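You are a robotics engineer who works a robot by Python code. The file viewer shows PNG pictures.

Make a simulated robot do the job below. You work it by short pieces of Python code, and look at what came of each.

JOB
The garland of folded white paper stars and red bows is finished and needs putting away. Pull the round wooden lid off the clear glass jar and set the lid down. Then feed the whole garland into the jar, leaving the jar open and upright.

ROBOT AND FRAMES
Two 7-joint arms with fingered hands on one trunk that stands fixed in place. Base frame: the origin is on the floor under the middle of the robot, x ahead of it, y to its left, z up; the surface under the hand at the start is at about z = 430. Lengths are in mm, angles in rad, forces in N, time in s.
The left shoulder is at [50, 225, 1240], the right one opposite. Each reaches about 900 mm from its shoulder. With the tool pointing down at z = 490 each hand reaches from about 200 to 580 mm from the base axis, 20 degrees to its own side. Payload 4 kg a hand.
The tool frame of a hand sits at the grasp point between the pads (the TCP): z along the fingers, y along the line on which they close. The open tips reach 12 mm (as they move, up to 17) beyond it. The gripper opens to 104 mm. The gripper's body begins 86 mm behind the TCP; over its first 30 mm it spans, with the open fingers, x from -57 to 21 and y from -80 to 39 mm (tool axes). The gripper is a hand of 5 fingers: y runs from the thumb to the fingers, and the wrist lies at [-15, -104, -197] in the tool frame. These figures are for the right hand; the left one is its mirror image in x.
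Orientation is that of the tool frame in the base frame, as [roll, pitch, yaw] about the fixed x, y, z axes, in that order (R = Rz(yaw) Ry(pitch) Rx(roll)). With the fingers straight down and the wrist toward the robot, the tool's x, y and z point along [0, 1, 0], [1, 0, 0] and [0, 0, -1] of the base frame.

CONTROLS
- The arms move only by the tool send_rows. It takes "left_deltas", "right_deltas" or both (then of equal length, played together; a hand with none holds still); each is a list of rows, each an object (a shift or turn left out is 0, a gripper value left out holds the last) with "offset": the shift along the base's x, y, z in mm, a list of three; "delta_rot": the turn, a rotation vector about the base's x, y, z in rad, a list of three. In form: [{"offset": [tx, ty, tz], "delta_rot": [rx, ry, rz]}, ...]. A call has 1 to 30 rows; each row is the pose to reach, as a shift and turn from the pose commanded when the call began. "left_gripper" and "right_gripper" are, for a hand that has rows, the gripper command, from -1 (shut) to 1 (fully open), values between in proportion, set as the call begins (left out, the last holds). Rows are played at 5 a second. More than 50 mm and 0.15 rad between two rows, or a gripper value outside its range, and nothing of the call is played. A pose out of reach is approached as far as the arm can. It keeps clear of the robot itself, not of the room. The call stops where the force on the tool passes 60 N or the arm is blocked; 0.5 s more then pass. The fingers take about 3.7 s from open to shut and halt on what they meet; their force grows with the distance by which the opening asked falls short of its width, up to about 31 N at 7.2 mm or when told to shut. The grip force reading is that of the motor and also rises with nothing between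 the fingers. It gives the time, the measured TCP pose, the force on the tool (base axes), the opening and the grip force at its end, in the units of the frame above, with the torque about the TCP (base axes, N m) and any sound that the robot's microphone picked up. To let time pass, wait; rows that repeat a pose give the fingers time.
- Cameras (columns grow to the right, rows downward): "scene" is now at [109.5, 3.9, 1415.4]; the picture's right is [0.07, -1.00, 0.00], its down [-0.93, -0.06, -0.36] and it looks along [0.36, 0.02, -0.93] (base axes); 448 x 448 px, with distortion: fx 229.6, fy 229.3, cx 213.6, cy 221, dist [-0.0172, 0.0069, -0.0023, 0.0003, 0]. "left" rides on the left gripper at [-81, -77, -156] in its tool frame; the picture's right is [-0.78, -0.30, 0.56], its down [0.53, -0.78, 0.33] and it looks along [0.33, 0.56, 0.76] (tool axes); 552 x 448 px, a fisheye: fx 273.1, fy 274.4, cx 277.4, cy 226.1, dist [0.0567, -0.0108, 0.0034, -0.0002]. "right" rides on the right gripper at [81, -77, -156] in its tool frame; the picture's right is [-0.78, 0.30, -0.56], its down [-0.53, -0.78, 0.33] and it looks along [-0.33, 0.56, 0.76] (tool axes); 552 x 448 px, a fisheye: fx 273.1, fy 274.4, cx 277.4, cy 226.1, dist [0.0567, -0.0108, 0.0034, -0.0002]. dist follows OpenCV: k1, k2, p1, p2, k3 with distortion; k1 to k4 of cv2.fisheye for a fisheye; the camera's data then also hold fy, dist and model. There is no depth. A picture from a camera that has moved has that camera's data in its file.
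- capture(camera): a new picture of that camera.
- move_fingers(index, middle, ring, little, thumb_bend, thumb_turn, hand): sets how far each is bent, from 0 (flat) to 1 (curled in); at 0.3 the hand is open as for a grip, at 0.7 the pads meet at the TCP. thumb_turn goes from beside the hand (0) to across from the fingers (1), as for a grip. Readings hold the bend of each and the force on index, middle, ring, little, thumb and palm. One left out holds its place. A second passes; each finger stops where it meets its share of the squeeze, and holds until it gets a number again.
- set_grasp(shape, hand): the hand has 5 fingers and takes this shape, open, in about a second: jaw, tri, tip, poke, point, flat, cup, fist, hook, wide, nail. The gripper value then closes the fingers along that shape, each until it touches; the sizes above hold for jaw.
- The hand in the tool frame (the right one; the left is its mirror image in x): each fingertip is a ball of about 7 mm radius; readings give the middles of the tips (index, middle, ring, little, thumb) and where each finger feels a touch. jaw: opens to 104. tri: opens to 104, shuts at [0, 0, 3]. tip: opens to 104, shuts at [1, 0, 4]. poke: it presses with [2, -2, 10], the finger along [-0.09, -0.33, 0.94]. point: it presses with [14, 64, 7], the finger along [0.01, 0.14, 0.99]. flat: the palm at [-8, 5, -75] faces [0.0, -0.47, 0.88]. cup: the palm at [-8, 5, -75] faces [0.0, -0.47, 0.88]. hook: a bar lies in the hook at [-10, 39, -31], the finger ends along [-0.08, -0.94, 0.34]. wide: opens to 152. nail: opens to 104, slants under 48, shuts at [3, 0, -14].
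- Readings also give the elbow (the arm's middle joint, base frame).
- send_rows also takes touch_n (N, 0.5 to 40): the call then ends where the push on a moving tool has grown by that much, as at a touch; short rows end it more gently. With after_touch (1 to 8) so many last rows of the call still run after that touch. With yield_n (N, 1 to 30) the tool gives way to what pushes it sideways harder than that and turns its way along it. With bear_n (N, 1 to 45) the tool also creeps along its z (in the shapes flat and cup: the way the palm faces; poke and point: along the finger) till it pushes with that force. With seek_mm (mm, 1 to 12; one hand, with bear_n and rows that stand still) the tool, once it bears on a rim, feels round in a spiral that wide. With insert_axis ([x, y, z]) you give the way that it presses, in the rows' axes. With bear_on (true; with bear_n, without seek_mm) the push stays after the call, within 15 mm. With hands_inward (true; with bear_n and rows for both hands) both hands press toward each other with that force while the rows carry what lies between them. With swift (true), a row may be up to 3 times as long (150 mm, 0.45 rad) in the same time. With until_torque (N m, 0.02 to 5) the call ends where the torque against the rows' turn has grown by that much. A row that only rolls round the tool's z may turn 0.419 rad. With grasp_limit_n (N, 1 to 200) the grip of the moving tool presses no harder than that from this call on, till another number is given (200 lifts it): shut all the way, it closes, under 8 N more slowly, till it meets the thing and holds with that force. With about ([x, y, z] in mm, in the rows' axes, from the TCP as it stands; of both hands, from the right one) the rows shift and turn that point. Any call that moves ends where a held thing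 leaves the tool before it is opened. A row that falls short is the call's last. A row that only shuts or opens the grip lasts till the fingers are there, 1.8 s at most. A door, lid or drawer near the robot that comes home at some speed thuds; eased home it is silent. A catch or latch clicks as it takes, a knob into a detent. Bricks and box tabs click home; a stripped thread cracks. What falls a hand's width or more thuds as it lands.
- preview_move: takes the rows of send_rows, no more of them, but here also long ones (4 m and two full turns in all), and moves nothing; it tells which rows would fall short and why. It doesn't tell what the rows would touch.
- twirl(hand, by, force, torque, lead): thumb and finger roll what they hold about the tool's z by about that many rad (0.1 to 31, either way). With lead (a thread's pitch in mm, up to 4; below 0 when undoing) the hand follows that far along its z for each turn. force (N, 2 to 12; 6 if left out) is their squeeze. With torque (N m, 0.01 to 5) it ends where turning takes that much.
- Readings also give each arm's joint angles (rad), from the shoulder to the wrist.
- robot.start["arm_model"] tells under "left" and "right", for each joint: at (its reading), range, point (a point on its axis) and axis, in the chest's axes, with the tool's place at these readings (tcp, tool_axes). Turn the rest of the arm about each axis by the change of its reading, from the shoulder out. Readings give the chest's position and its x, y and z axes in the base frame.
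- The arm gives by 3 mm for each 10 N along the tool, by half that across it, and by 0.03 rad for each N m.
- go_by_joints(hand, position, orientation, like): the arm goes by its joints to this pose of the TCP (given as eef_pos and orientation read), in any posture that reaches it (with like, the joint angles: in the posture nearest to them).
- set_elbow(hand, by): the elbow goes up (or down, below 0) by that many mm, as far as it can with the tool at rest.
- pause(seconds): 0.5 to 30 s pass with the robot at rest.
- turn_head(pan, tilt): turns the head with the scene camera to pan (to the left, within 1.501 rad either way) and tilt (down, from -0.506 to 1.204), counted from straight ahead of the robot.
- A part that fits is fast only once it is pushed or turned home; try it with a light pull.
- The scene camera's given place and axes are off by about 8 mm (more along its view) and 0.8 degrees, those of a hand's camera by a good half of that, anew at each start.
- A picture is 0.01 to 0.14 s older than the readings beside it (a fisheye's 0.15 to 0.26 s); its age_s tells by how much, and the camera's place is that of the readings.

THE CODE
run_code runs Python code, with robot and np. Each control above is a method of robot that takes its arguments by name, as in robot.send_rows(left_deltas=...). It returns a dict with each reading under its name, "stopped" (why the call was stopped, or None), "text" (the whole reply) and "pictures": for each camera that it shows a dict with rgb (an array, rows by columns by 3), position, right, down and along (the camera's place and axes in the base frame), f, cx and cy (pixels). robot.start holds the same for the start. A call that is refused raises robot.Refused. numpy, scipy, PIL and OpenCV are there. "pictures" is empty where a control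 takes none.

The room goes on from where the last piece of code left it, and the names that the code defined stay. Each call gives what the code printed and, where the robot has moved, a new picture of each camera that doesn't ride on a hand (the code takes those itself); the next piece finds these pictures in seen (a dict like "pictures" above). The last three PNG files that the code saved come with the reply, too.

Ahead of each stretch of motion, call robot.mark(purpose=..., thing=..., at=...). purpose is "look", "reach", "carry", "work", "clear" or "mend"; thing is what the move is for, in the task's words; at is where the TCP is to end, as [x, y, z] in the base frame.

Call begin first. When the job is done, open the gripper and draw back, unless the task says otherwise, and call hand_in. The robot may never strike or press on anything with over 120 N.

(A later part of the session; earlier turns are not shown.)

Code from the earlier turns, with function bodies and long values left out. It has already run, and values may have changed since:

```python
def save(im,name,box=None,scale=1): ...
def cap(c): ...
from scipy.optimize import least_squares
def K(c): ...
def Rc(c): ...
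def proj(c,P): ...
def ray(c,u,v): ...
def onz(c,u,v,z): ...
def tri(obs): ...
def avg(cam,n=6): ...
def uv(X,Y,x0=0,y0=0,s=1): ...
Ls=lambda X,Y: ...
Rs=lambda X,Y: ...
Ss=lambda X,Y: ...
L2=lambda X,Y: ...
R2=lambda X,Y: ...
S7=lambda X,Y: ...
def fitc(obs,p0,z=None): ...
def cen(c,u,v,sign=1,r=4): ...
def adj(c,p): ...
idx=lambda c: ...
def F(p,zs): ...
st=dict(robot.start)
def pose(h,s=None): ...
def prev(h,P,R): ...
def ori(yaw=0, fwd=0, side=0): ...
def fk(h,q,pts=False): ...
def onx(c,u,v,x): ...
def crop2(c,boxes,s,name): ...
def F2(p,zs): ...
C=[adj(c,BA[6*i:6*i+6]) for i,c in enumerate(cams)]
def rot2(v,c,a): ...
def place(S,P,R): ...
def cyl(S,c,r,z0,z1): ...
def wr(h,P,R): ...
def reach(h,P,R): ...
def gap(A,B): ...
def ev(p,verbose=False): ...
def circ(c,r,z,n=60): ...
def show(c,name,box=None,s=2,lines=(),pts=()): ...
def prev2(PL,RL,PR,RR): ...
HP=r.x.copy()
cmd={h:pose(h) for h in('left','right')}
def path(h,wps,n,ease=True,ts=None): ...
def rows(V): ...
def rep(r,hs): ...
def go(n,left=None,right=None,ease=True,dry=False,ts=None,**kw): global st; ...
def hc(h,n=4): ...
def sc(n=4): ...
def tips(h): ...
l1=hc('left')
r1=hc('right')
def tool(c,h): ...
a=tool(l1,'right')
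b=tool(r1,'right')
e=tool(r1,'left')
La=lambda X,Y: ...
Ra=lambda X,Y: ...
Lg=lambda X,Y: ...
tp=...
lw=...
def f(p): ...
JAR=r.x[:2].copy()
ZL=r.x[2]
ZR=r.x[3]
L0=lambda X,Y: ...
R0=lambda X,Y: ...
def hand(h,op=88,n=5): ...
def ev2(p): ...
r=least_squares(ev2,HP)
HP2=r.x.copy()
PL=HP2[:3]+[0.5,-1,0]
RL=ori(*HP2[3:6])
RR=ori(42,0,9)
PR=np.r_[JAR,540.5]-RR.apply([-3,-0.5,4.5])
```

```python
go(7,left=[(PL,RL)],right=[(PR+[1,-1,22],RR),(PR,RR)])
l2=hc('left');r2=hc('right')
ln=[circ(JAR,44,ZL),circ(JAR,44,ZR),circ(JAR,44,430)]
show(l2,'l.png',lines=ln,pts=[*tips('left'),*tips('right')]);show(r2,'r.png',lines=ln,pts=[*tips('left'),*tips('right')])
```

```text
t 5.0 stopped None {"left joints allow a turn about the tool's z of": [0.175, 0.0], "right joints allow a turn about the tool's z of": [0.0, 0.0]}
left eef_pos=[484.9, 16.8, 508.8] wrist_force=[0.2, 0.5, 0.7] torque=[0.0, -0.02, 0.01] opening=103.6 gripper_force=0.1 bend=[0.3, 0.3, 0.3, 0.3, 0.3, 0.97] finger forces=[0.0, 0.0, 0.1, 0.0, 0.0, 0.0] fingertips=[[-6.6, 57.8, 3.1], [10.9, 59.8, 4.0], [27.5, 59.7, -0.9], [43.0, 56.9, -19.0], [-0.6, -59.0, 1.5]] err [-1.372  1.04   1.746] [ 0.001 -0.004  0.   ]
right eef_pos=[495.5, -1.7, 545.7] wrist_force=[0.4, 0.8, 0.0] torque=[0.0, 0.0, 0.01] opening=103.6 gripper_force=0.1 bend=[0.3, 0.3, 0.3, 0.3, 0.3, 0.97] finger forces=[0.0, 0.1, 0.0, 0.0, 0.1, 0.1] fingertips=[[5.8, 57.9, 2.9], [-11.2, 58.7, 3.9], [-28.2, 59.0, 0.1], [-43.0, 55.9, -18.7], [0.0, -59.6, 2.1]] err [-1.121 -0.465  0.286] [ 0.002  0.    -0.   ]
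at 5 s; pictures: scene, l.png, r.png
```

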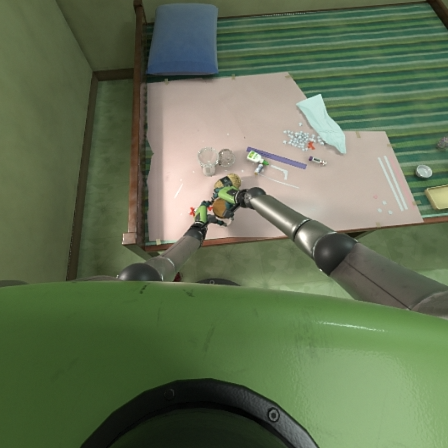

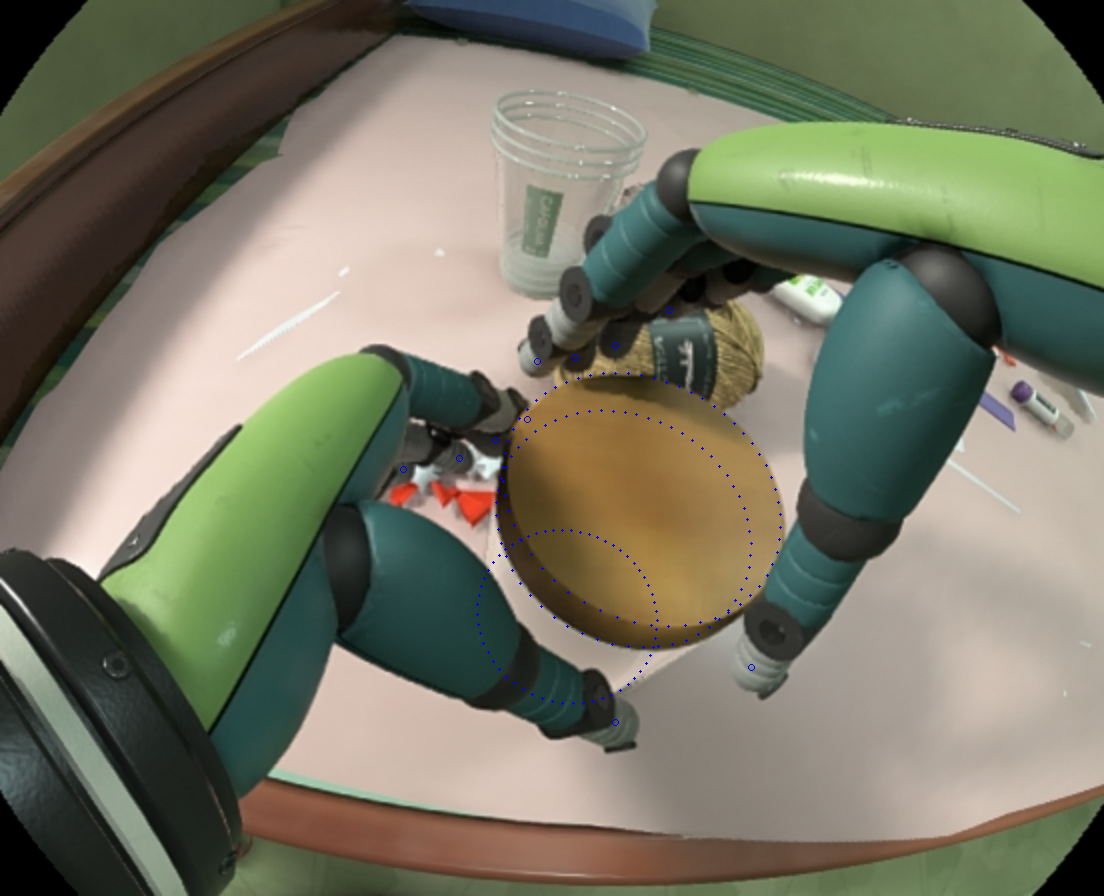

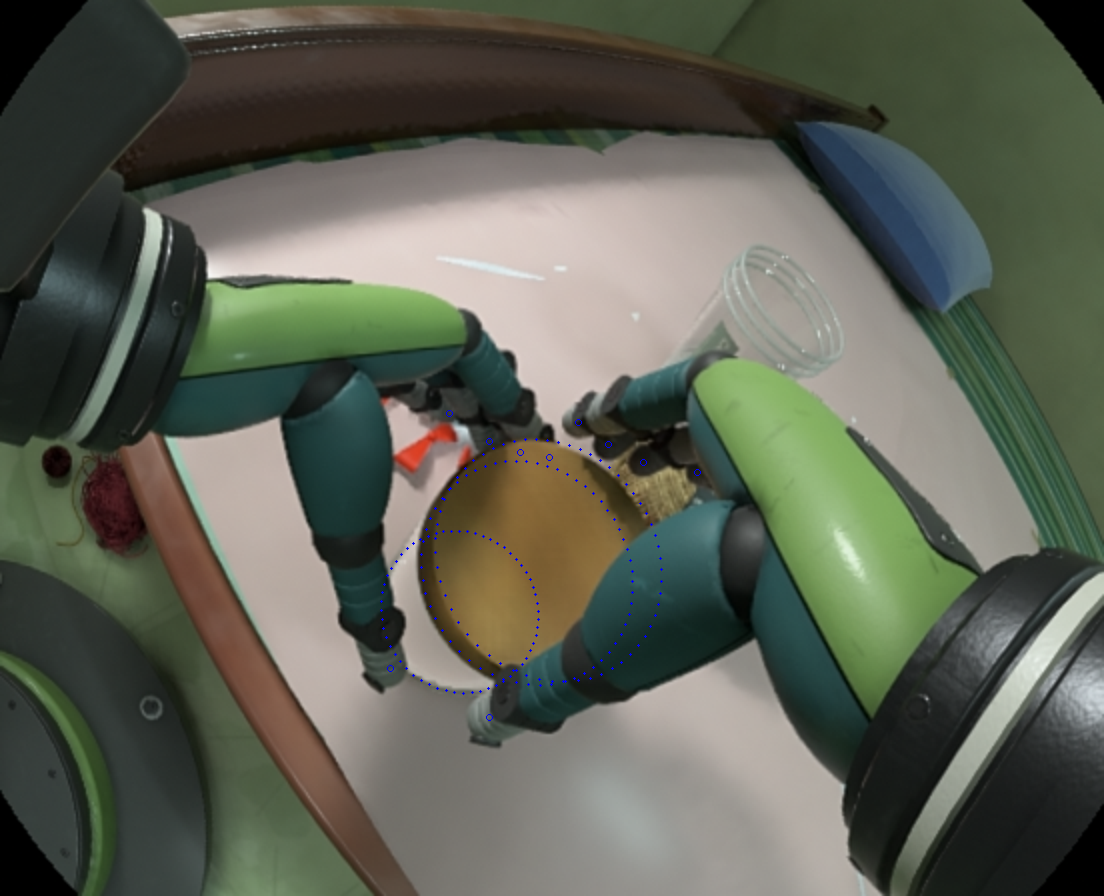

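```python
def grip(n=1,**kw):
    hs=[h for h in('left','right') if h+'_gripper' in kw]
    r=robot.send_rows(**{h+'_deltas':[{'offset':[0,0,0]}]*n for h in hs},**kw); st.update(r); rep(r,hs)
    if r['stopped'] or 'bear_n' in kw:
        for h in hs: cmd[h]=pose(h)
    return r
grip(left_gripper=-1,right_gripper=-1,grasp_limit_n=20)
l3=hc('left');r3=hc('right')
show(l3,'l.png',lines=ln,pts=[*tips('left'),*tips('right')]);show(r3,'r.png',lines=ln,pts=[*tips('left'),*tips('right')])
print(tips('left'),tips('right'))
```

```text
t 7.1 stopped None {'left_mean force': [-0.49, 0.25, 0.16], 'left_touch': [[-6.3, 42.9, 4.8], [10.4, 37.2, 5.9], None, None, [-1.0, -38.8, 4.5]], 'right_mean force': [-0.23, -0.44, -0.07], 'right_touch': [[5.1, 45.0, 2.2], [-10.0, 44.8, 4.2], [-26.3, 39.1, -0.3], None, [0.0, -42.7, 0.5]], "left joints allow a turn about the tool's z of": [0.175, 0.0], "right joints allow a turn about the tool's z of": [0.0, 0.0]}
left eef_pos=[485.9, 16.8, 508.6] wrist_force=[-1.2, 0.1, 1.1] torque=[0.03, -0.06, 0.03] opening=71.8 gripper_force=19.7 bend=[0.39, 0.44, 0.46, 0.46, 0.43, 0.99] finger forces=[9.9, 5.1, 0.1, 0.0, 17.2, 0.0] fingertips=[[-4.1, 47.0, 3.8], [11.1, 42.2, 4.2], [27.0, 39.0, -0.2], [41.7, 40.9, -12.7], [-0.4, -42.7, 2.3]] err [-0.372  1.04   1.546] [ 0.001 -0.004  0.   ]
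right eef_pos=[496.7, -1.6, 544.7] wrist_force=[2.3, -1.0, -0.1] torque=[-0.01, 0.04, -0.05] opening=82.6 gripper_force=19.8 bend=[0.38, 0.37, 0.42, 0.43, 0.4, 0.99] finger forces=[11.7, 5.9, 2.0, 0.1, 19.2, 0.1] fingertips=[[5.4, 48.9, 3.9], [-11.9, 50.4, 4.0], [-28.2, 44.3, 0.5], [-41.9, 44.8, -13.1], [0.8, -48.0, 3.0]] err [ 0.079 -0.365 -0.714] [ 0.001 -0.001 -0.   ]
[[529.021  36.205 506.525]
 [519.144  42.219 495.547]
 [508.728  52.514 487.305]
 [500.38   69.895 485.272]
 [450.289  -6.861 509.475]] [[529.069  35.538 541.769]
 [541.61   23.857 538.968]
 [548.213   7.402 539.867]
 [559.047  -3.912 551.158]
 [460.187 -32.776 541.786]]
at 7 s; pictures: scene, l.png, r.png
```

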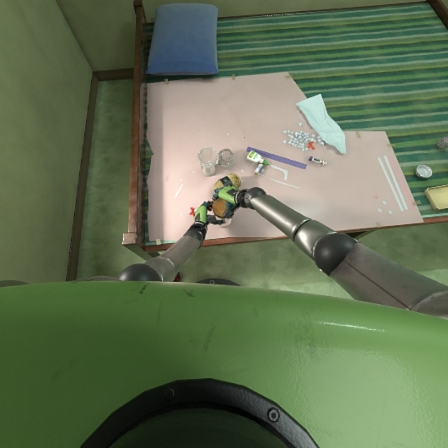

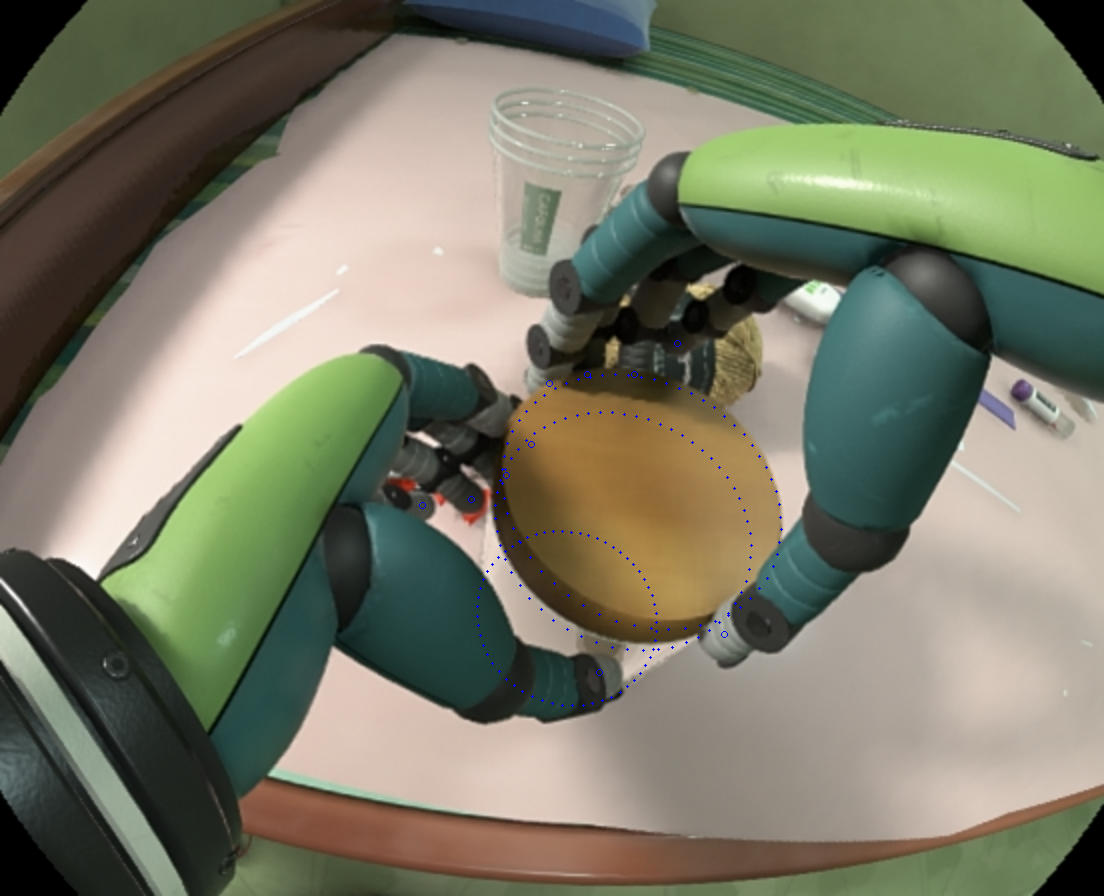

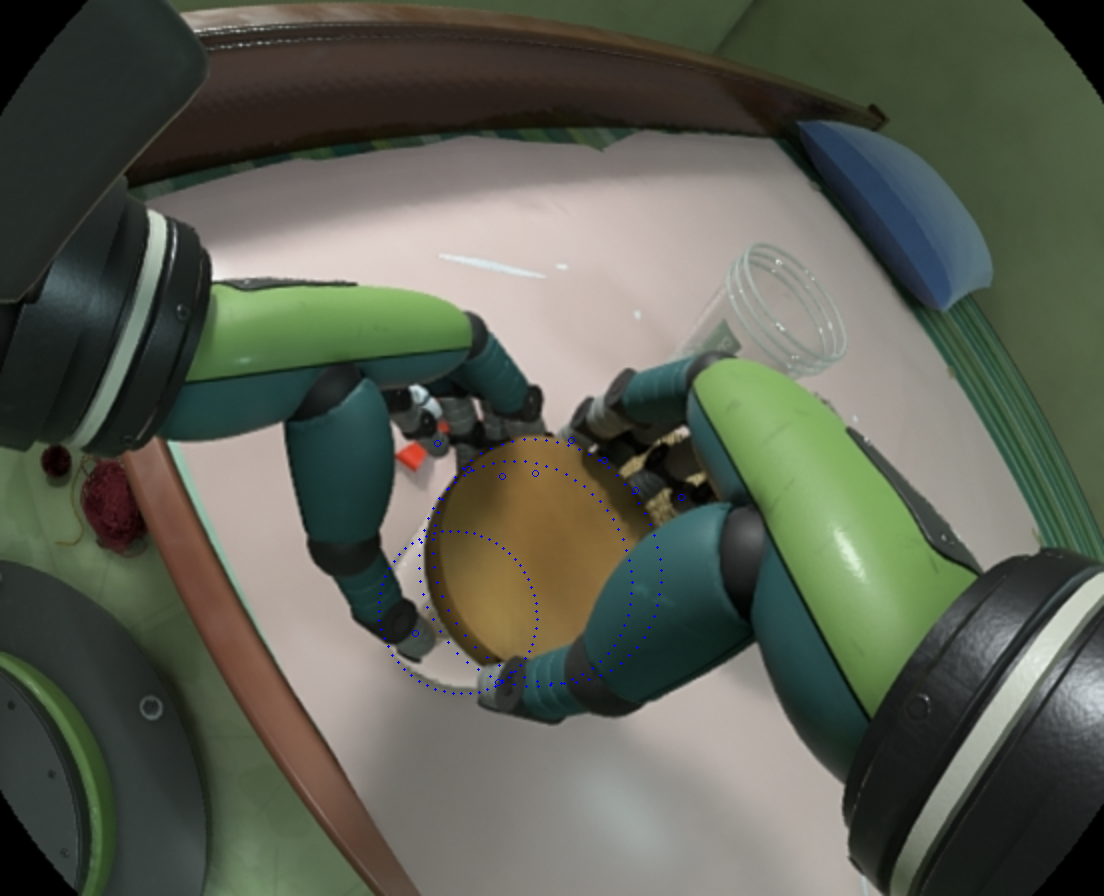

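```python
P=cmd['right'][0]+[0,0,28]
robot.mark(purpose='work',thing='round wooden lid: pull it off the jar',at=[float(x) for x in P])
go(8,right=[(P,None)],touch_n=25)
l4=hc('left');r4=hc('right')
show(l4,'l.png');show(r4,'r.png')
print(st['left_wrist_force'],st['left_finger forces'],st['left_eef_pos'])
```

```text
t 9.0 stopped None {'left_touch': [[-7.5, 42.1, 4.8], [10.6, 36.7, 6.2], None, None, [-1.1, -38.2, 3.7]], 'right_touch': [[5.9, 45.1, 1.7], [-10.1, 45.0, 3.8], [-26.2, 38.5, 0.1], None, [0.2, -43.1, 1.0]], "right joints allow a turn about the tool's z of": [1.047, 0.0], 'heard': 'pop'}
right eef_pos=[496.6, -0.7, 572.8] wrist_force=[-0.4, 0.4, 0.3] torque=[0.01, -0.03, -0.02] opening=82.6 gripper_force=20.4 bend=[0.38, 0.37, 0.42, 0.43, 0.4, 0.99] finger forces=[11.6, 5.8, 2.1, 0.0, 19.3, 0.1] fingertips=[[5.4, 48.9, 3.9], [-11.9, 50.4, 4.0], [-28.2, 44.3, 0.5], [-41.9, 44.8, -13.1], [0.8, -48.0, 3.0]] err [-0.021  0.535 -0.614] [ 0.001 -0.001 -0.   ]
[-0.8, 1.0, 0.5] [9.9, 6.5, 0.0, 0.0, 16.3, 0.0] [486.2, 16.5, 508.9]
at 9 s; pictures: scene, l.png, r.png
```

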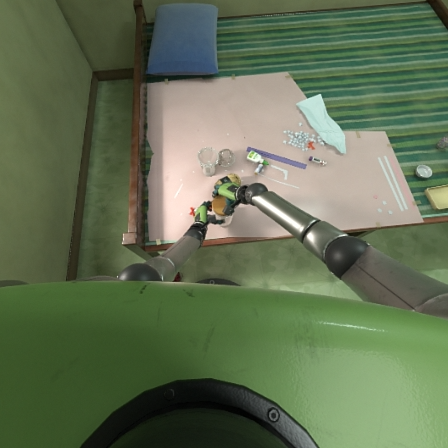

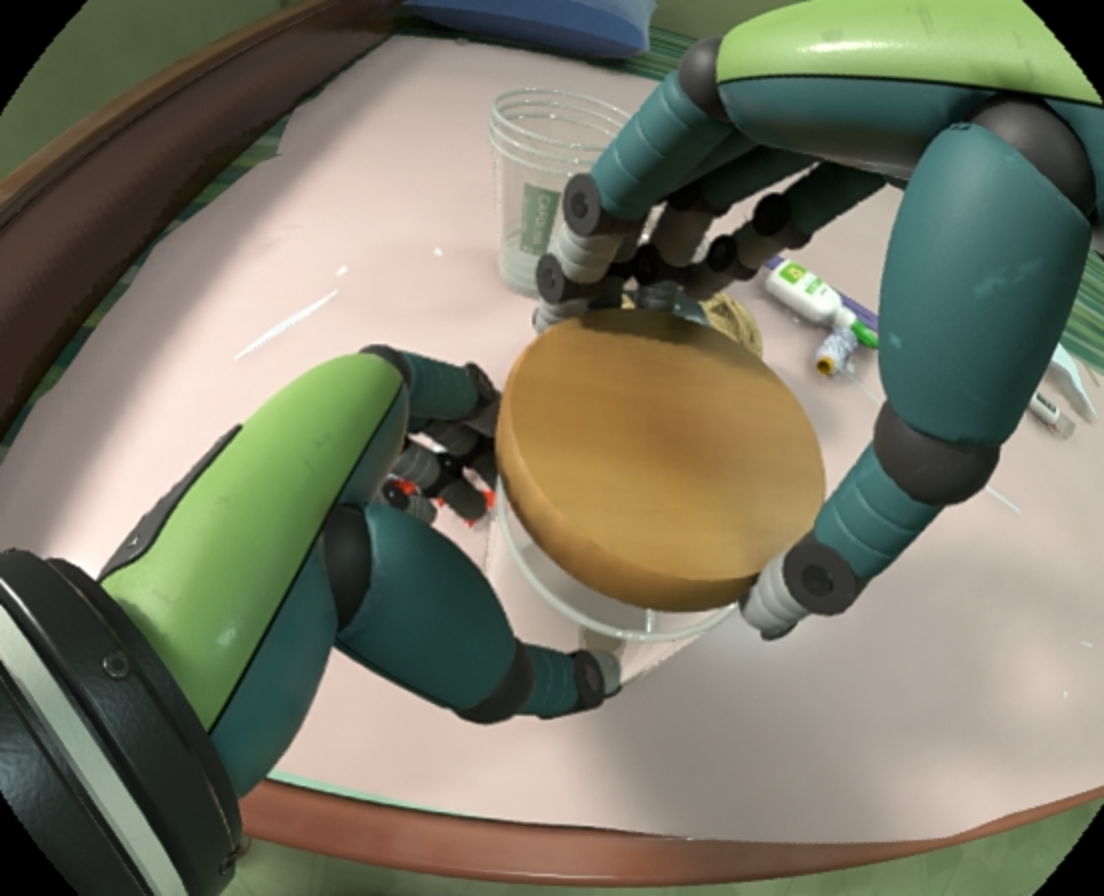

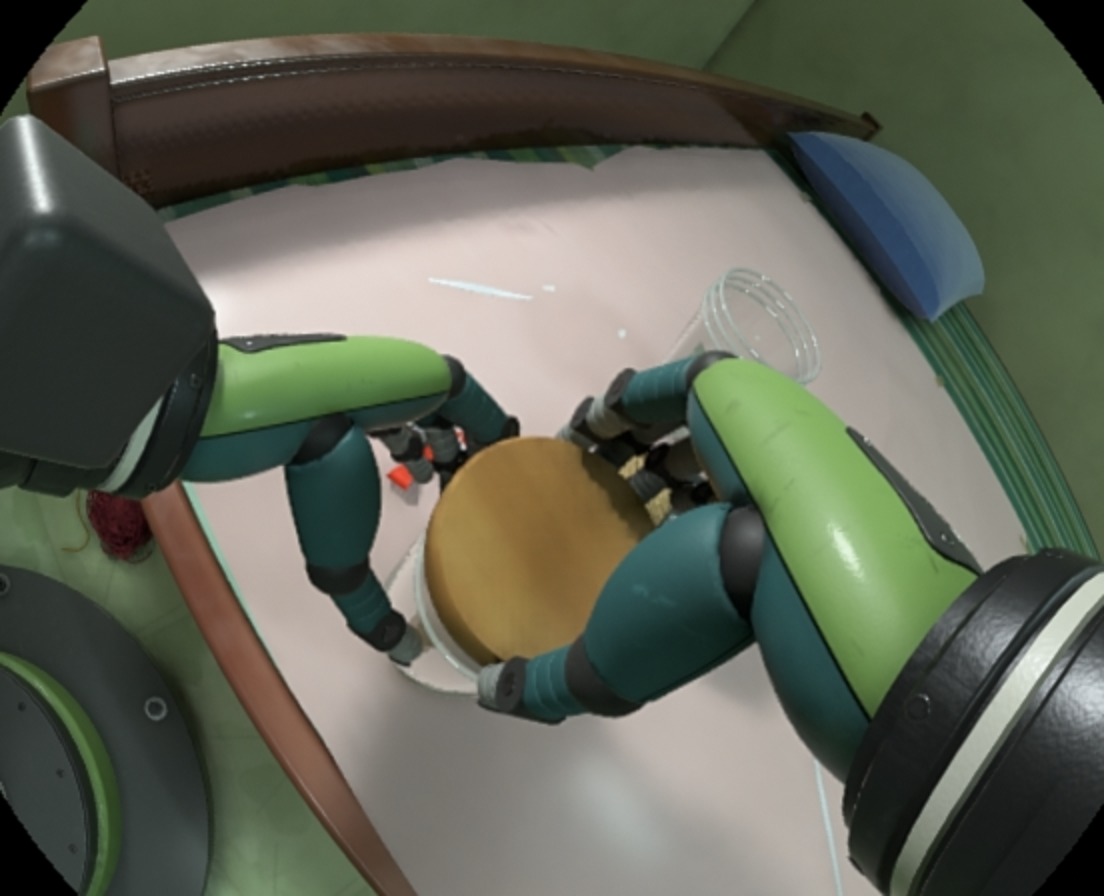

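```python
for X,Y in[(0,678),(100,728),(200,775),(300,812),(400,835)]: print(onz(C[1],*uv(X,Y,0,0,2),429))
for X,Y in[(280,772),(450,810),(700,838),(950,835),(1100,782)]: print(onz(l4,*uv(X,Y,0,0,2),429))
for yaw in(-15,-5,5,15): print(yaw,[round(reach('right',[460,-128,z],ori(yaw,0,9)),1) for z in(446,452,458)])
RD=ori(-5,0,9); PD=np.array([460,-128,446.])
print(prev('right',PD,RD)['text'])
W=[([497,-25,584],ori(38,0,9)),([478,-105,565],ori(12,0,9)),([461,-127,510],ori(-2,0,9)),([460,-128,472],RD)]
go(13,right=W,dry=True)
```

```text
[391.397  42.372 429.   ]
[404.611 -40.436 429.   ]
[ 412.497 -121.128  429.   ]
[ 420.863 -201.962  429.   ]
[ 434.371 -286.251  429.   ]
[387.142  95.629 429.   ]
[397.27   23.584 429.   ]
[409.357 -85.717 429.   ]
[ 420.525 -242.002  429.   ]
[ 454.623 -414.807  429.   ]
-15 [np.float64(676.1), np.float64(670.8), np.float64(665.5)]
-5 [np.float64(676.2), np.float64(670.9), np.float64(665.6)]
5 [np.float64(678.4), np.float64(673.1), np.float64(667.8)]
15 [np.float64(682.7), np.float64(677.4), np.float64(672.1)]
every row is in reach
right fingertips at the last pose, as now bent (base frame): [[509.0, -126.0, 443.0], [508.0, -144.0, 440.0], [501.0, -160.0, 442.0], [501.0, -176.0, 452.0], [412.0, -124.0, 443.0]]
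every row is in reach
right fingertips at the last pose, as now bent (base frame): [[509.0, -126.0, 468.0], [508.0, -143.0, 466.0], [501.0, -159.0, 467.0], [501.0, -175.0, 478.0], [412.0, -123.0, 469.0]]
right max step 23.349770408096514 0.11975481413143552
gap [35. 45. 51. 56. 60. 62. 61. 56. 51. 48. 48. 50. 52.] 
jar [[-9. -9. -9. -9. -9. -9. -9. -9. -9. -9. -9. -9. -9.]
 [16. 21. 21. 21. 21. 29. 40. 52. 63. 68. 70. 71. 71.]]
at 9 s; pictures: scene
```

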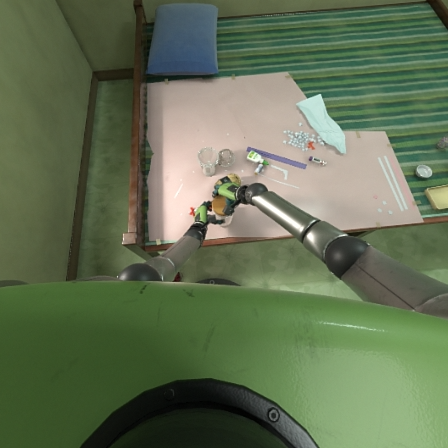

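```python
robot.mark(purpose='carry',thing='round wooden lid: set it down beside the jar',at=[460,-128,450])
go(13,right=W)
r=go(6,right=[([460,-128,442],RD)],ease=False,touch_n=3)
l5=hc('left');r5=hc('right')
show(l5,'l.png');show(r5,'r.png')
```

```text
t 12.1 stopped None {'left_touch': [[-6.8, 41.3, 5.1], [9.8, 37.1, 6.2], None, None, [-1.5, -37.7, 4.2]], 'right_touch': [[5.4, 45.2, 1.9], [-10.9, 45.2, 4.2], [-26.3, 39.1, -0.6], None, [0.0, -44.6, 0.7]], "right joints allow a turn about the tool's z of": [0.175, -0.873]}
right eef_pos=[458.8, -126.5, 471.7] wrist_force=[0.6, 0.2, -0.4] torque=[-0.01, -0.05, -0.01] opening=82.4 gripper_force=20.6 bend=[0.38, 0.37, 0.42, 0.43, 0.4, 0.99] finger forces=[11.3, 5.8, 2.5, 0.0, 19.4, 0.0] fingertips=[[5.4, 48.9, 3.9], [-11.6, 49.9, 3.5], [-26.7, 44.0, -0.1], [-41.9, 44.8, -13.1], [0.8, -48.0, 3.0]] err [-1.2  1.5 -0.3] [ 0.001  0.001 -0.001]
t 13.8 stopped stopped in row 6 (right hand): the force on the tool changed by as much as was asked; the commanded pose now lies on the row's line, as far along as the tool got {'left_touch': [[-6.3, 42.0, 4.0], [10.1, 37.2, 5.6], None, None, [-1.5, -37.5, 3.8]], 'right_touch': [[5.4, 44.0, 3.8], [-9.4, 44.0, 4.3], [-25.1, 39.5, 0.3], None, [-0.5, -43.8, 1.3]], "right joints allow a turn about the tool's z of": [0.0, 0.0], 'stopped in row 6 (right hand)': "the force on the tool changed by as much as was asked; the commanded pose now lies on the row's line, as far along as the tool got"}
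right eef_pos=[458.5, -128.6, 449.8] wrist_force=[0.6, 0.1, -0.8] torque=[0.03, -0.05, -0.02] opening=81.7 gripper_force=20.5 bend=[0.38, 0.38, 0.43, 0.43, 0.4, 0.99] finger forces=[11.4, 5.6, 1.6, 0.1, 18.7, 0.0] fingertips=[[6.5, 48.0, 4.2], [-11.0, 48.5, 4.2], [-27.8, 43.2, 0.3], [-41.9, 44.8, -13.1], [0.2, -49.1, 2.7]] err [0. 0. 0.] [0. 0. 0.]
at 14 s; pictures: scene, l.png, r.png
```

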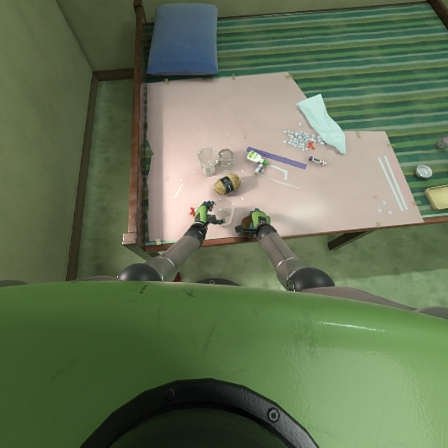

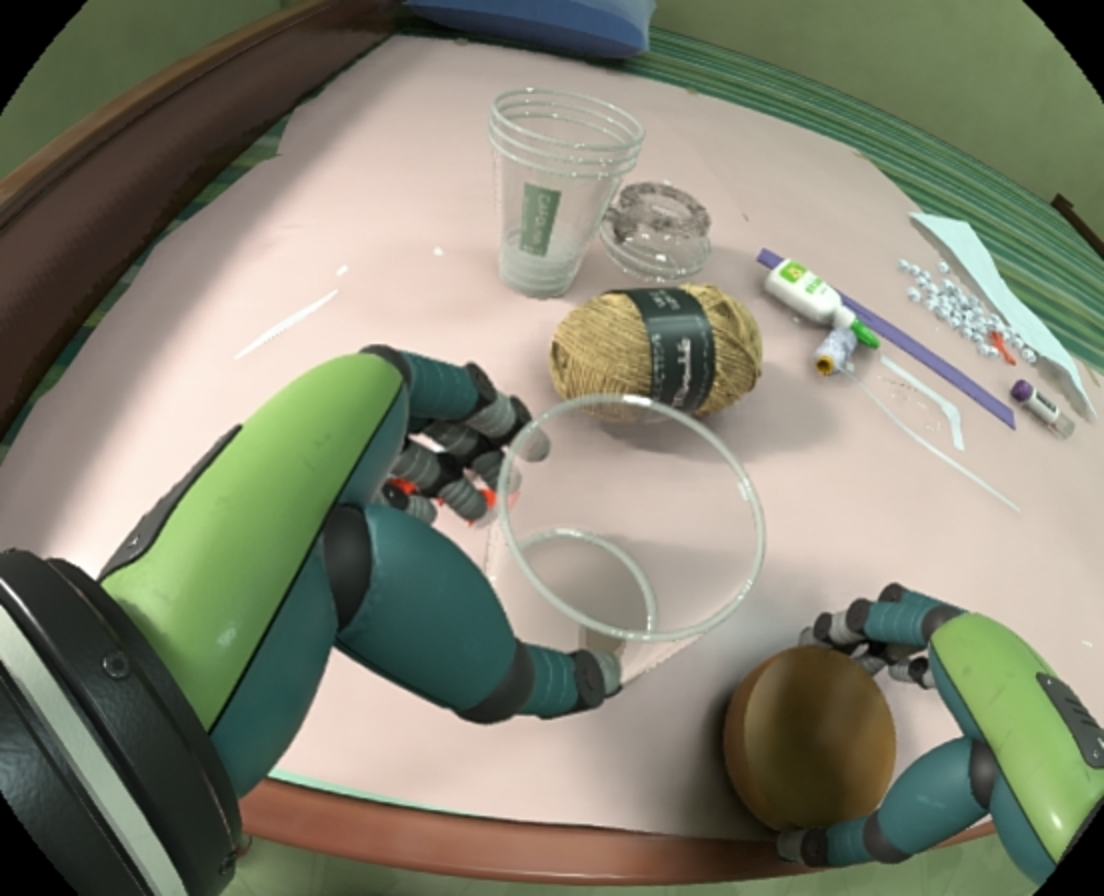

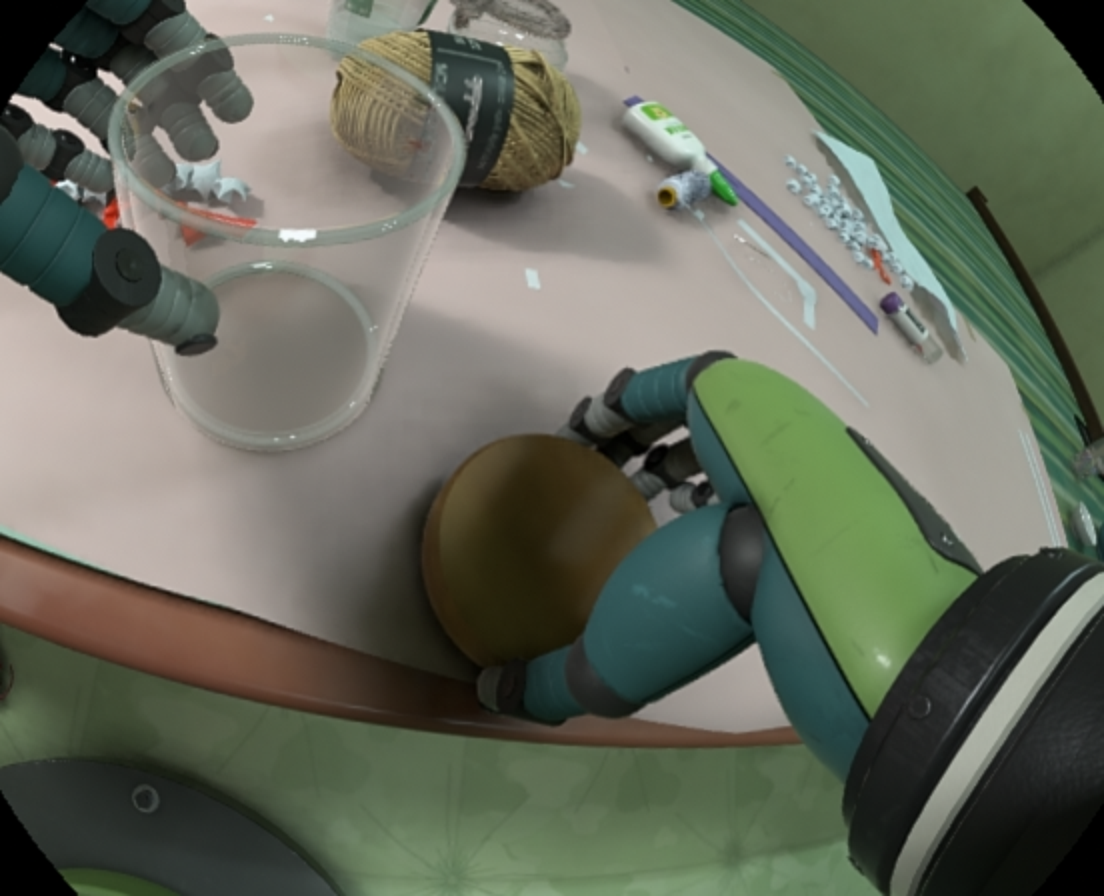

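```python
robot.mark(purpose='clear',thing='wooden lid and glass jar: let go',at=[450,-190,600])
grip(left_gripper=1,right_gripper=1)
l6=hc('left');r6=hc('right')
A=lambda X,Y:(l5,*uv(X,Y,0,0,2));B=lambda X,Y:(r5,*uv(X,Y,0,0,2))
rim=[A(*x) for x in[(502,495),(530,428),(610,398),(700,428),(761,535),(735,605),(650,636),(560,605)]]+[B(*x) for x in[(114,135),(170,62),(280,39),(400,75),(459,150),(400,222),(297,236),(180,215)]]
bt=[A(*x) for x in[(565,534),(625,558),(653,610)]]+[B(*x) for x in[(262,266),(340,288),(375,345),(350,415),(275,444),(200,420)]]
def f(p): return [np.hypot(*(onz(c,u,v,p[2])[:2]-p[:2]))-p[3] for c,u,v in O]
for O,z in((rim,530),(bt,432)):
    r=least_squares(f,[*JAR,z,42]); print(r.x,r.fun.round(1))
show(l6,'l.png');show(r6,'r.png')
```

```text
t 15.8 stopped None {'left_mean force': [-0.13, 0.31, 0.15], 'right_mean force': [-0.12, -0.12, -0.2], "left joints allow a turn about the tool's z of": [0.175, 0.0], "right joints allow a turn about the tool's z of": [0.0, 0.0]}
left eef_pos=[486.1, 16.3, 508.7] wrist_force=[-0.7, 0.8, 0.1] torque=[0.02, -0.03, 0.01] opening=97.5 gripper_force=0.0 bend=[0.31, 0.3, 0.3, 0.33, 0.11, 0.98] finger forces=[0.1, 0.1, 0.0, 0.0, 0.0, 0.1] fingertips=[[-5.5, 58.3, 3.7], [11.2, 57.9, 4.0], [26.7, 59.4, 0.3], [42.2, 54.6, -17.0], [-1.2, -59.9, 1.0]] err [-0.172  0.54   1.646] [ 0.002  0.001 -0.001]
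right eef_pos=[458.4, -128.5, 449.9] wrist_force=[0.1, -0.4, 0.8] torque=[0.0, 0.02, 0.03] opening=96.7 gripper_force=0.2 bend=[0.3, 0.3, 0.3, 0.3, 0.33, 0.97] finger forces=[0.1, 0.0, 0.1, 0.1, 0.1, 0.0] fingertips=[[5.6, 59.3, 2.5], [-11.2, 59.0, 3.2], [-27.4, 60.8, -0.3], [-42.8, 57.1, -18.9], [0.3, -59.6, 1.0]] err [-0.1  0.1  0.1] [ 0.002 -0.     0.   ]
[500.976  -4.422 531.344  44.304] [-0.4 -0.1  0.1  0.5  0.3  0.1 -0.7 -0.4  0.6  0.4  0.3 -1.2  0.   0.5
 -0.4  0.4]
[499.029  -4.646 430.895  41.577] [-0.1 -0.  -0.2  0.4 -0.  -0.3  0.5  0.1 -0.3]
at 16 s; pictures: scene, l.png, r.png
```

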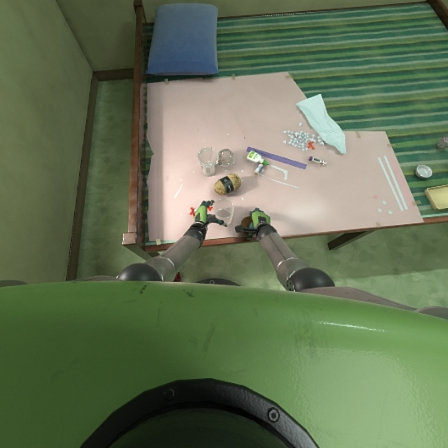

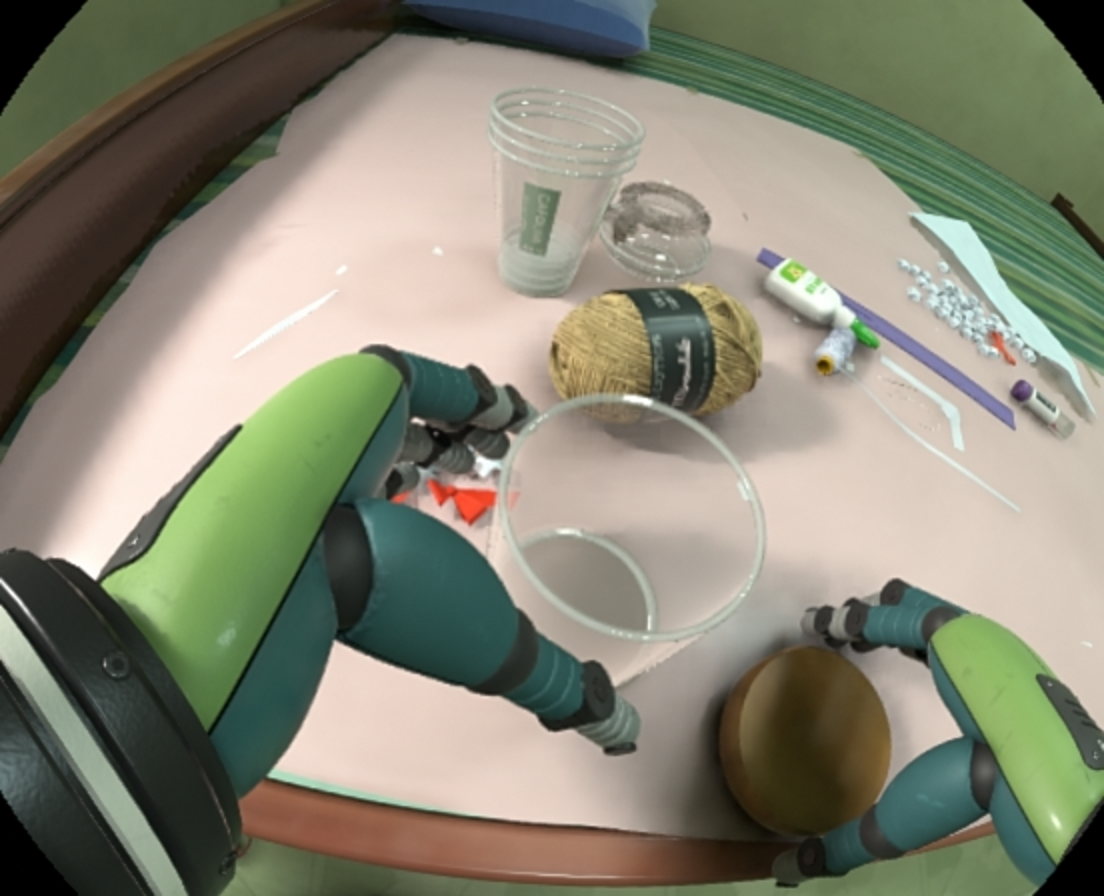

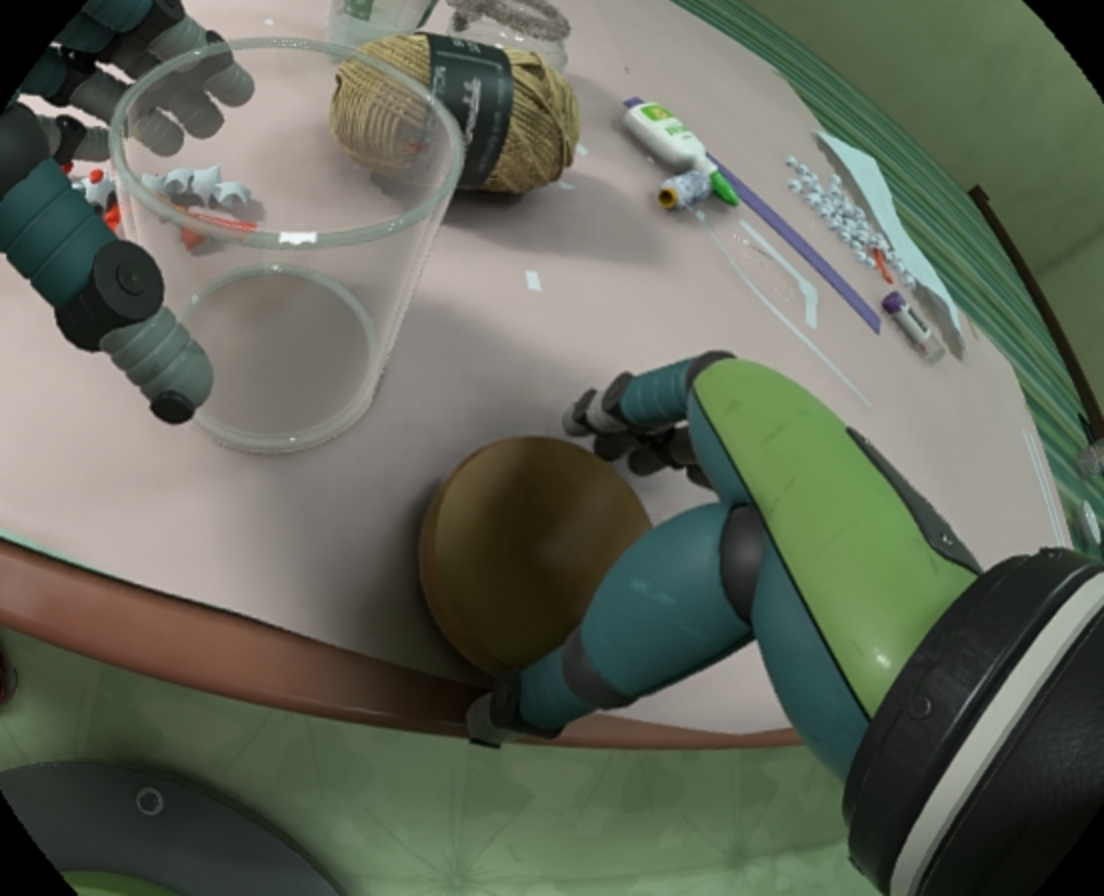

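```python
JAR=np.array([499.5,-4.5]); ZL=531.
print(reach('left',*pose('left')),reach('left',*cmd['left']),st['left_joint angles'],reach('right',*pose('right')),st['right_joint angles'])
RK=ori(-12,-12,0)
PH=np.array([535,132,480])-RK.apply([3,88,-12]); print(PH,reach('left',PH,RK))
WL=[(cmd['left'][0]+RL.apply([0,0,-30])+[-3,10,0],ori(30,-5,-42)),([457,105,520],ori(8,-9,-20)),(PH,RK)]
WR=[([458.5,-130,490],ori(-3,0,9)),([470,-190,580],ori(35,0,15))]
go(12,left=WL,right=WR,dry=True)
```

```text
671.930834383193 673.7040449014085 [0.213, -0.154, -0.195, 0.442, 0.166, 0.267, 0.831] 672.0044971709656 [0.253, -0.084, -0.038, 0.44, -0.506, -0.038, 0.675]
[447.74  147.481 486.558] 640.110667500921
every row is in reach
left fingertips at the last pose, as now bent (base frame): [[501.0, 130.0, 473.0], [505.0, 148.0, 472.0], [510.0, 162.0, 475.0], [513.0, 178.0, 494.0], [390.0, 160.0, 499.0]]
right fingertips at the last pose, as now bent (base frame): [[515.0, -150.0, 578.0], [525.0, -163.0, 573.0], [536.0, -177.0, 572.0], [544.0, -194.0, 587.0], [422.0, -224.0, 579.0]]
left max step 17.364568051756788 0.15277492296817466
right max step 15.966748649909922 0.10672601571211426
gap [ 70.  81.  89.  98. 109. 123. 142. 164. 189. 213. 234. 243.] 
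jar [[  9.  16.  25.  34.  42.  49.  57.  64.  71.  77.  80.  81.]
 [ 72.  72.  71.  71.  72.  74.  77.  83.  90.  97. 103. 107.]]
at 19 s; pictures: scene
```

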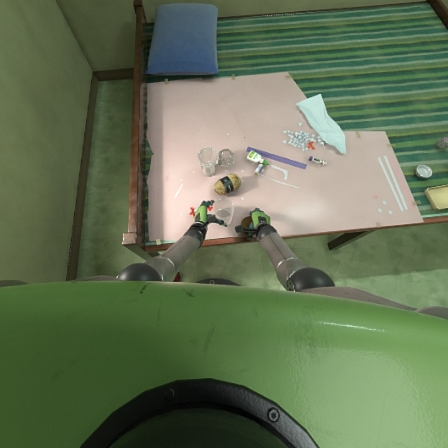

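```python
robot.mark(purpose='reach',thing='garland',at=[450,147,450])
go(13,left=WL,right=WR)
def fing(h='left',**kw):
    r=robot.move_fingers(hand=h,**kw); st.update(r); rep(r,[h]); return r
fing(index=0.1,middle=0.1,ring=0.1)
T=tips('left'); print(T,np.linalg.norm(T-wr('left',*pose('left')),axis=1))
l7=hc('left');r7=hc('right')
show(l7,'l.png',pts=T);show(r7,'r.png',pts=T)
```

```text
t 21.8 stopped None {"left joints allow a turn about the tool's z of": [0.175, -1.047], "right joints allow a turn about the tool's z of": [0.0, -0.873]}
left eef_pos=[446.9, 148.6, 486.4] wrist_force=[-0.6, -0.1, 0.1] torque=[0.0, 0.0, 0.01] opening=97.5 gripper_force=0.1 bend=[0.31, 0.3, 0.3, 0.3, 0.1, 0.98] finger forces=[0.1, 0.0, 0.0, 0.0, 0.0, 0.0] fingertips=[[-5.5, 58.3, 3.7], [11.9, 58.7, 3.3], [27.1, 58.5, 0.2], [43.1, 57.5, -19.3], [-0.2, -59.5, 1.1]] err [-0.84   1.119 -0.158] [-0.004 -0.003 -0.001]
right eef_pos=[468.8, -188.8, 579.6] wrist_force=[0.2, -1.5, 0.2] torque=[0.04, -0.01, 0.01] opening=96.7 gripper_force=0.1 bend=[0.3, 0.3, 0.3, 0.3, 0.33, 0.97] finger forces=[0.1, 0.0, 0.1, 0.0, 0.0, 0.1] fingertips=[[5.6, 59.3, 2.5], [-11.2, 59.0, 3.2], [-27.4, 60.8, -0.3], [-42.8, 57.1, -18.9], [0.3, -59.6, 1.0]] err [-1.2  1.2 -0.4] [-0.002  0.     0.004]
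t 23.1 stopped None {'left_mean force': [0.3, 0.26, 0.04], 'right_mean force': [-0.02, 0.0, -0.21]}
left eef_pos=[446.8, 148.1, 486.5] wrist_force=[-0.5, -0.8, -0.4] torque=[-0.05, 0.01, 0.0] opening=111.9 gripper_force=0.1 bend=[0.23, 0.13, 0.1, 0.3, 0.14, 0.99] finger forces=[0.0, 0.0, 0.0, 0.0, 0.0, 0.0] fingertips=[[-7.6, 67.3, -0.6], [10.6, 88.6, -6.0], [30.9, 86.7, -14.0], [43.1, 57.5, -19.3], [-1.5, -59.9, 1.1]] err [-0.94   0.619 -0.058] [-0.006 -0.003  0.001]
[[509.783 126.919 473.386]
 [535.033 140.178 474.233]
 [539.028 160.124 482.351]
 [514.662 177.814 493.439]
 [388.916 158.888 497.659]] [261.586 271.284 264.78  241.763 203.619]
at 24 s; pictures: scene, l.png, r.png
```

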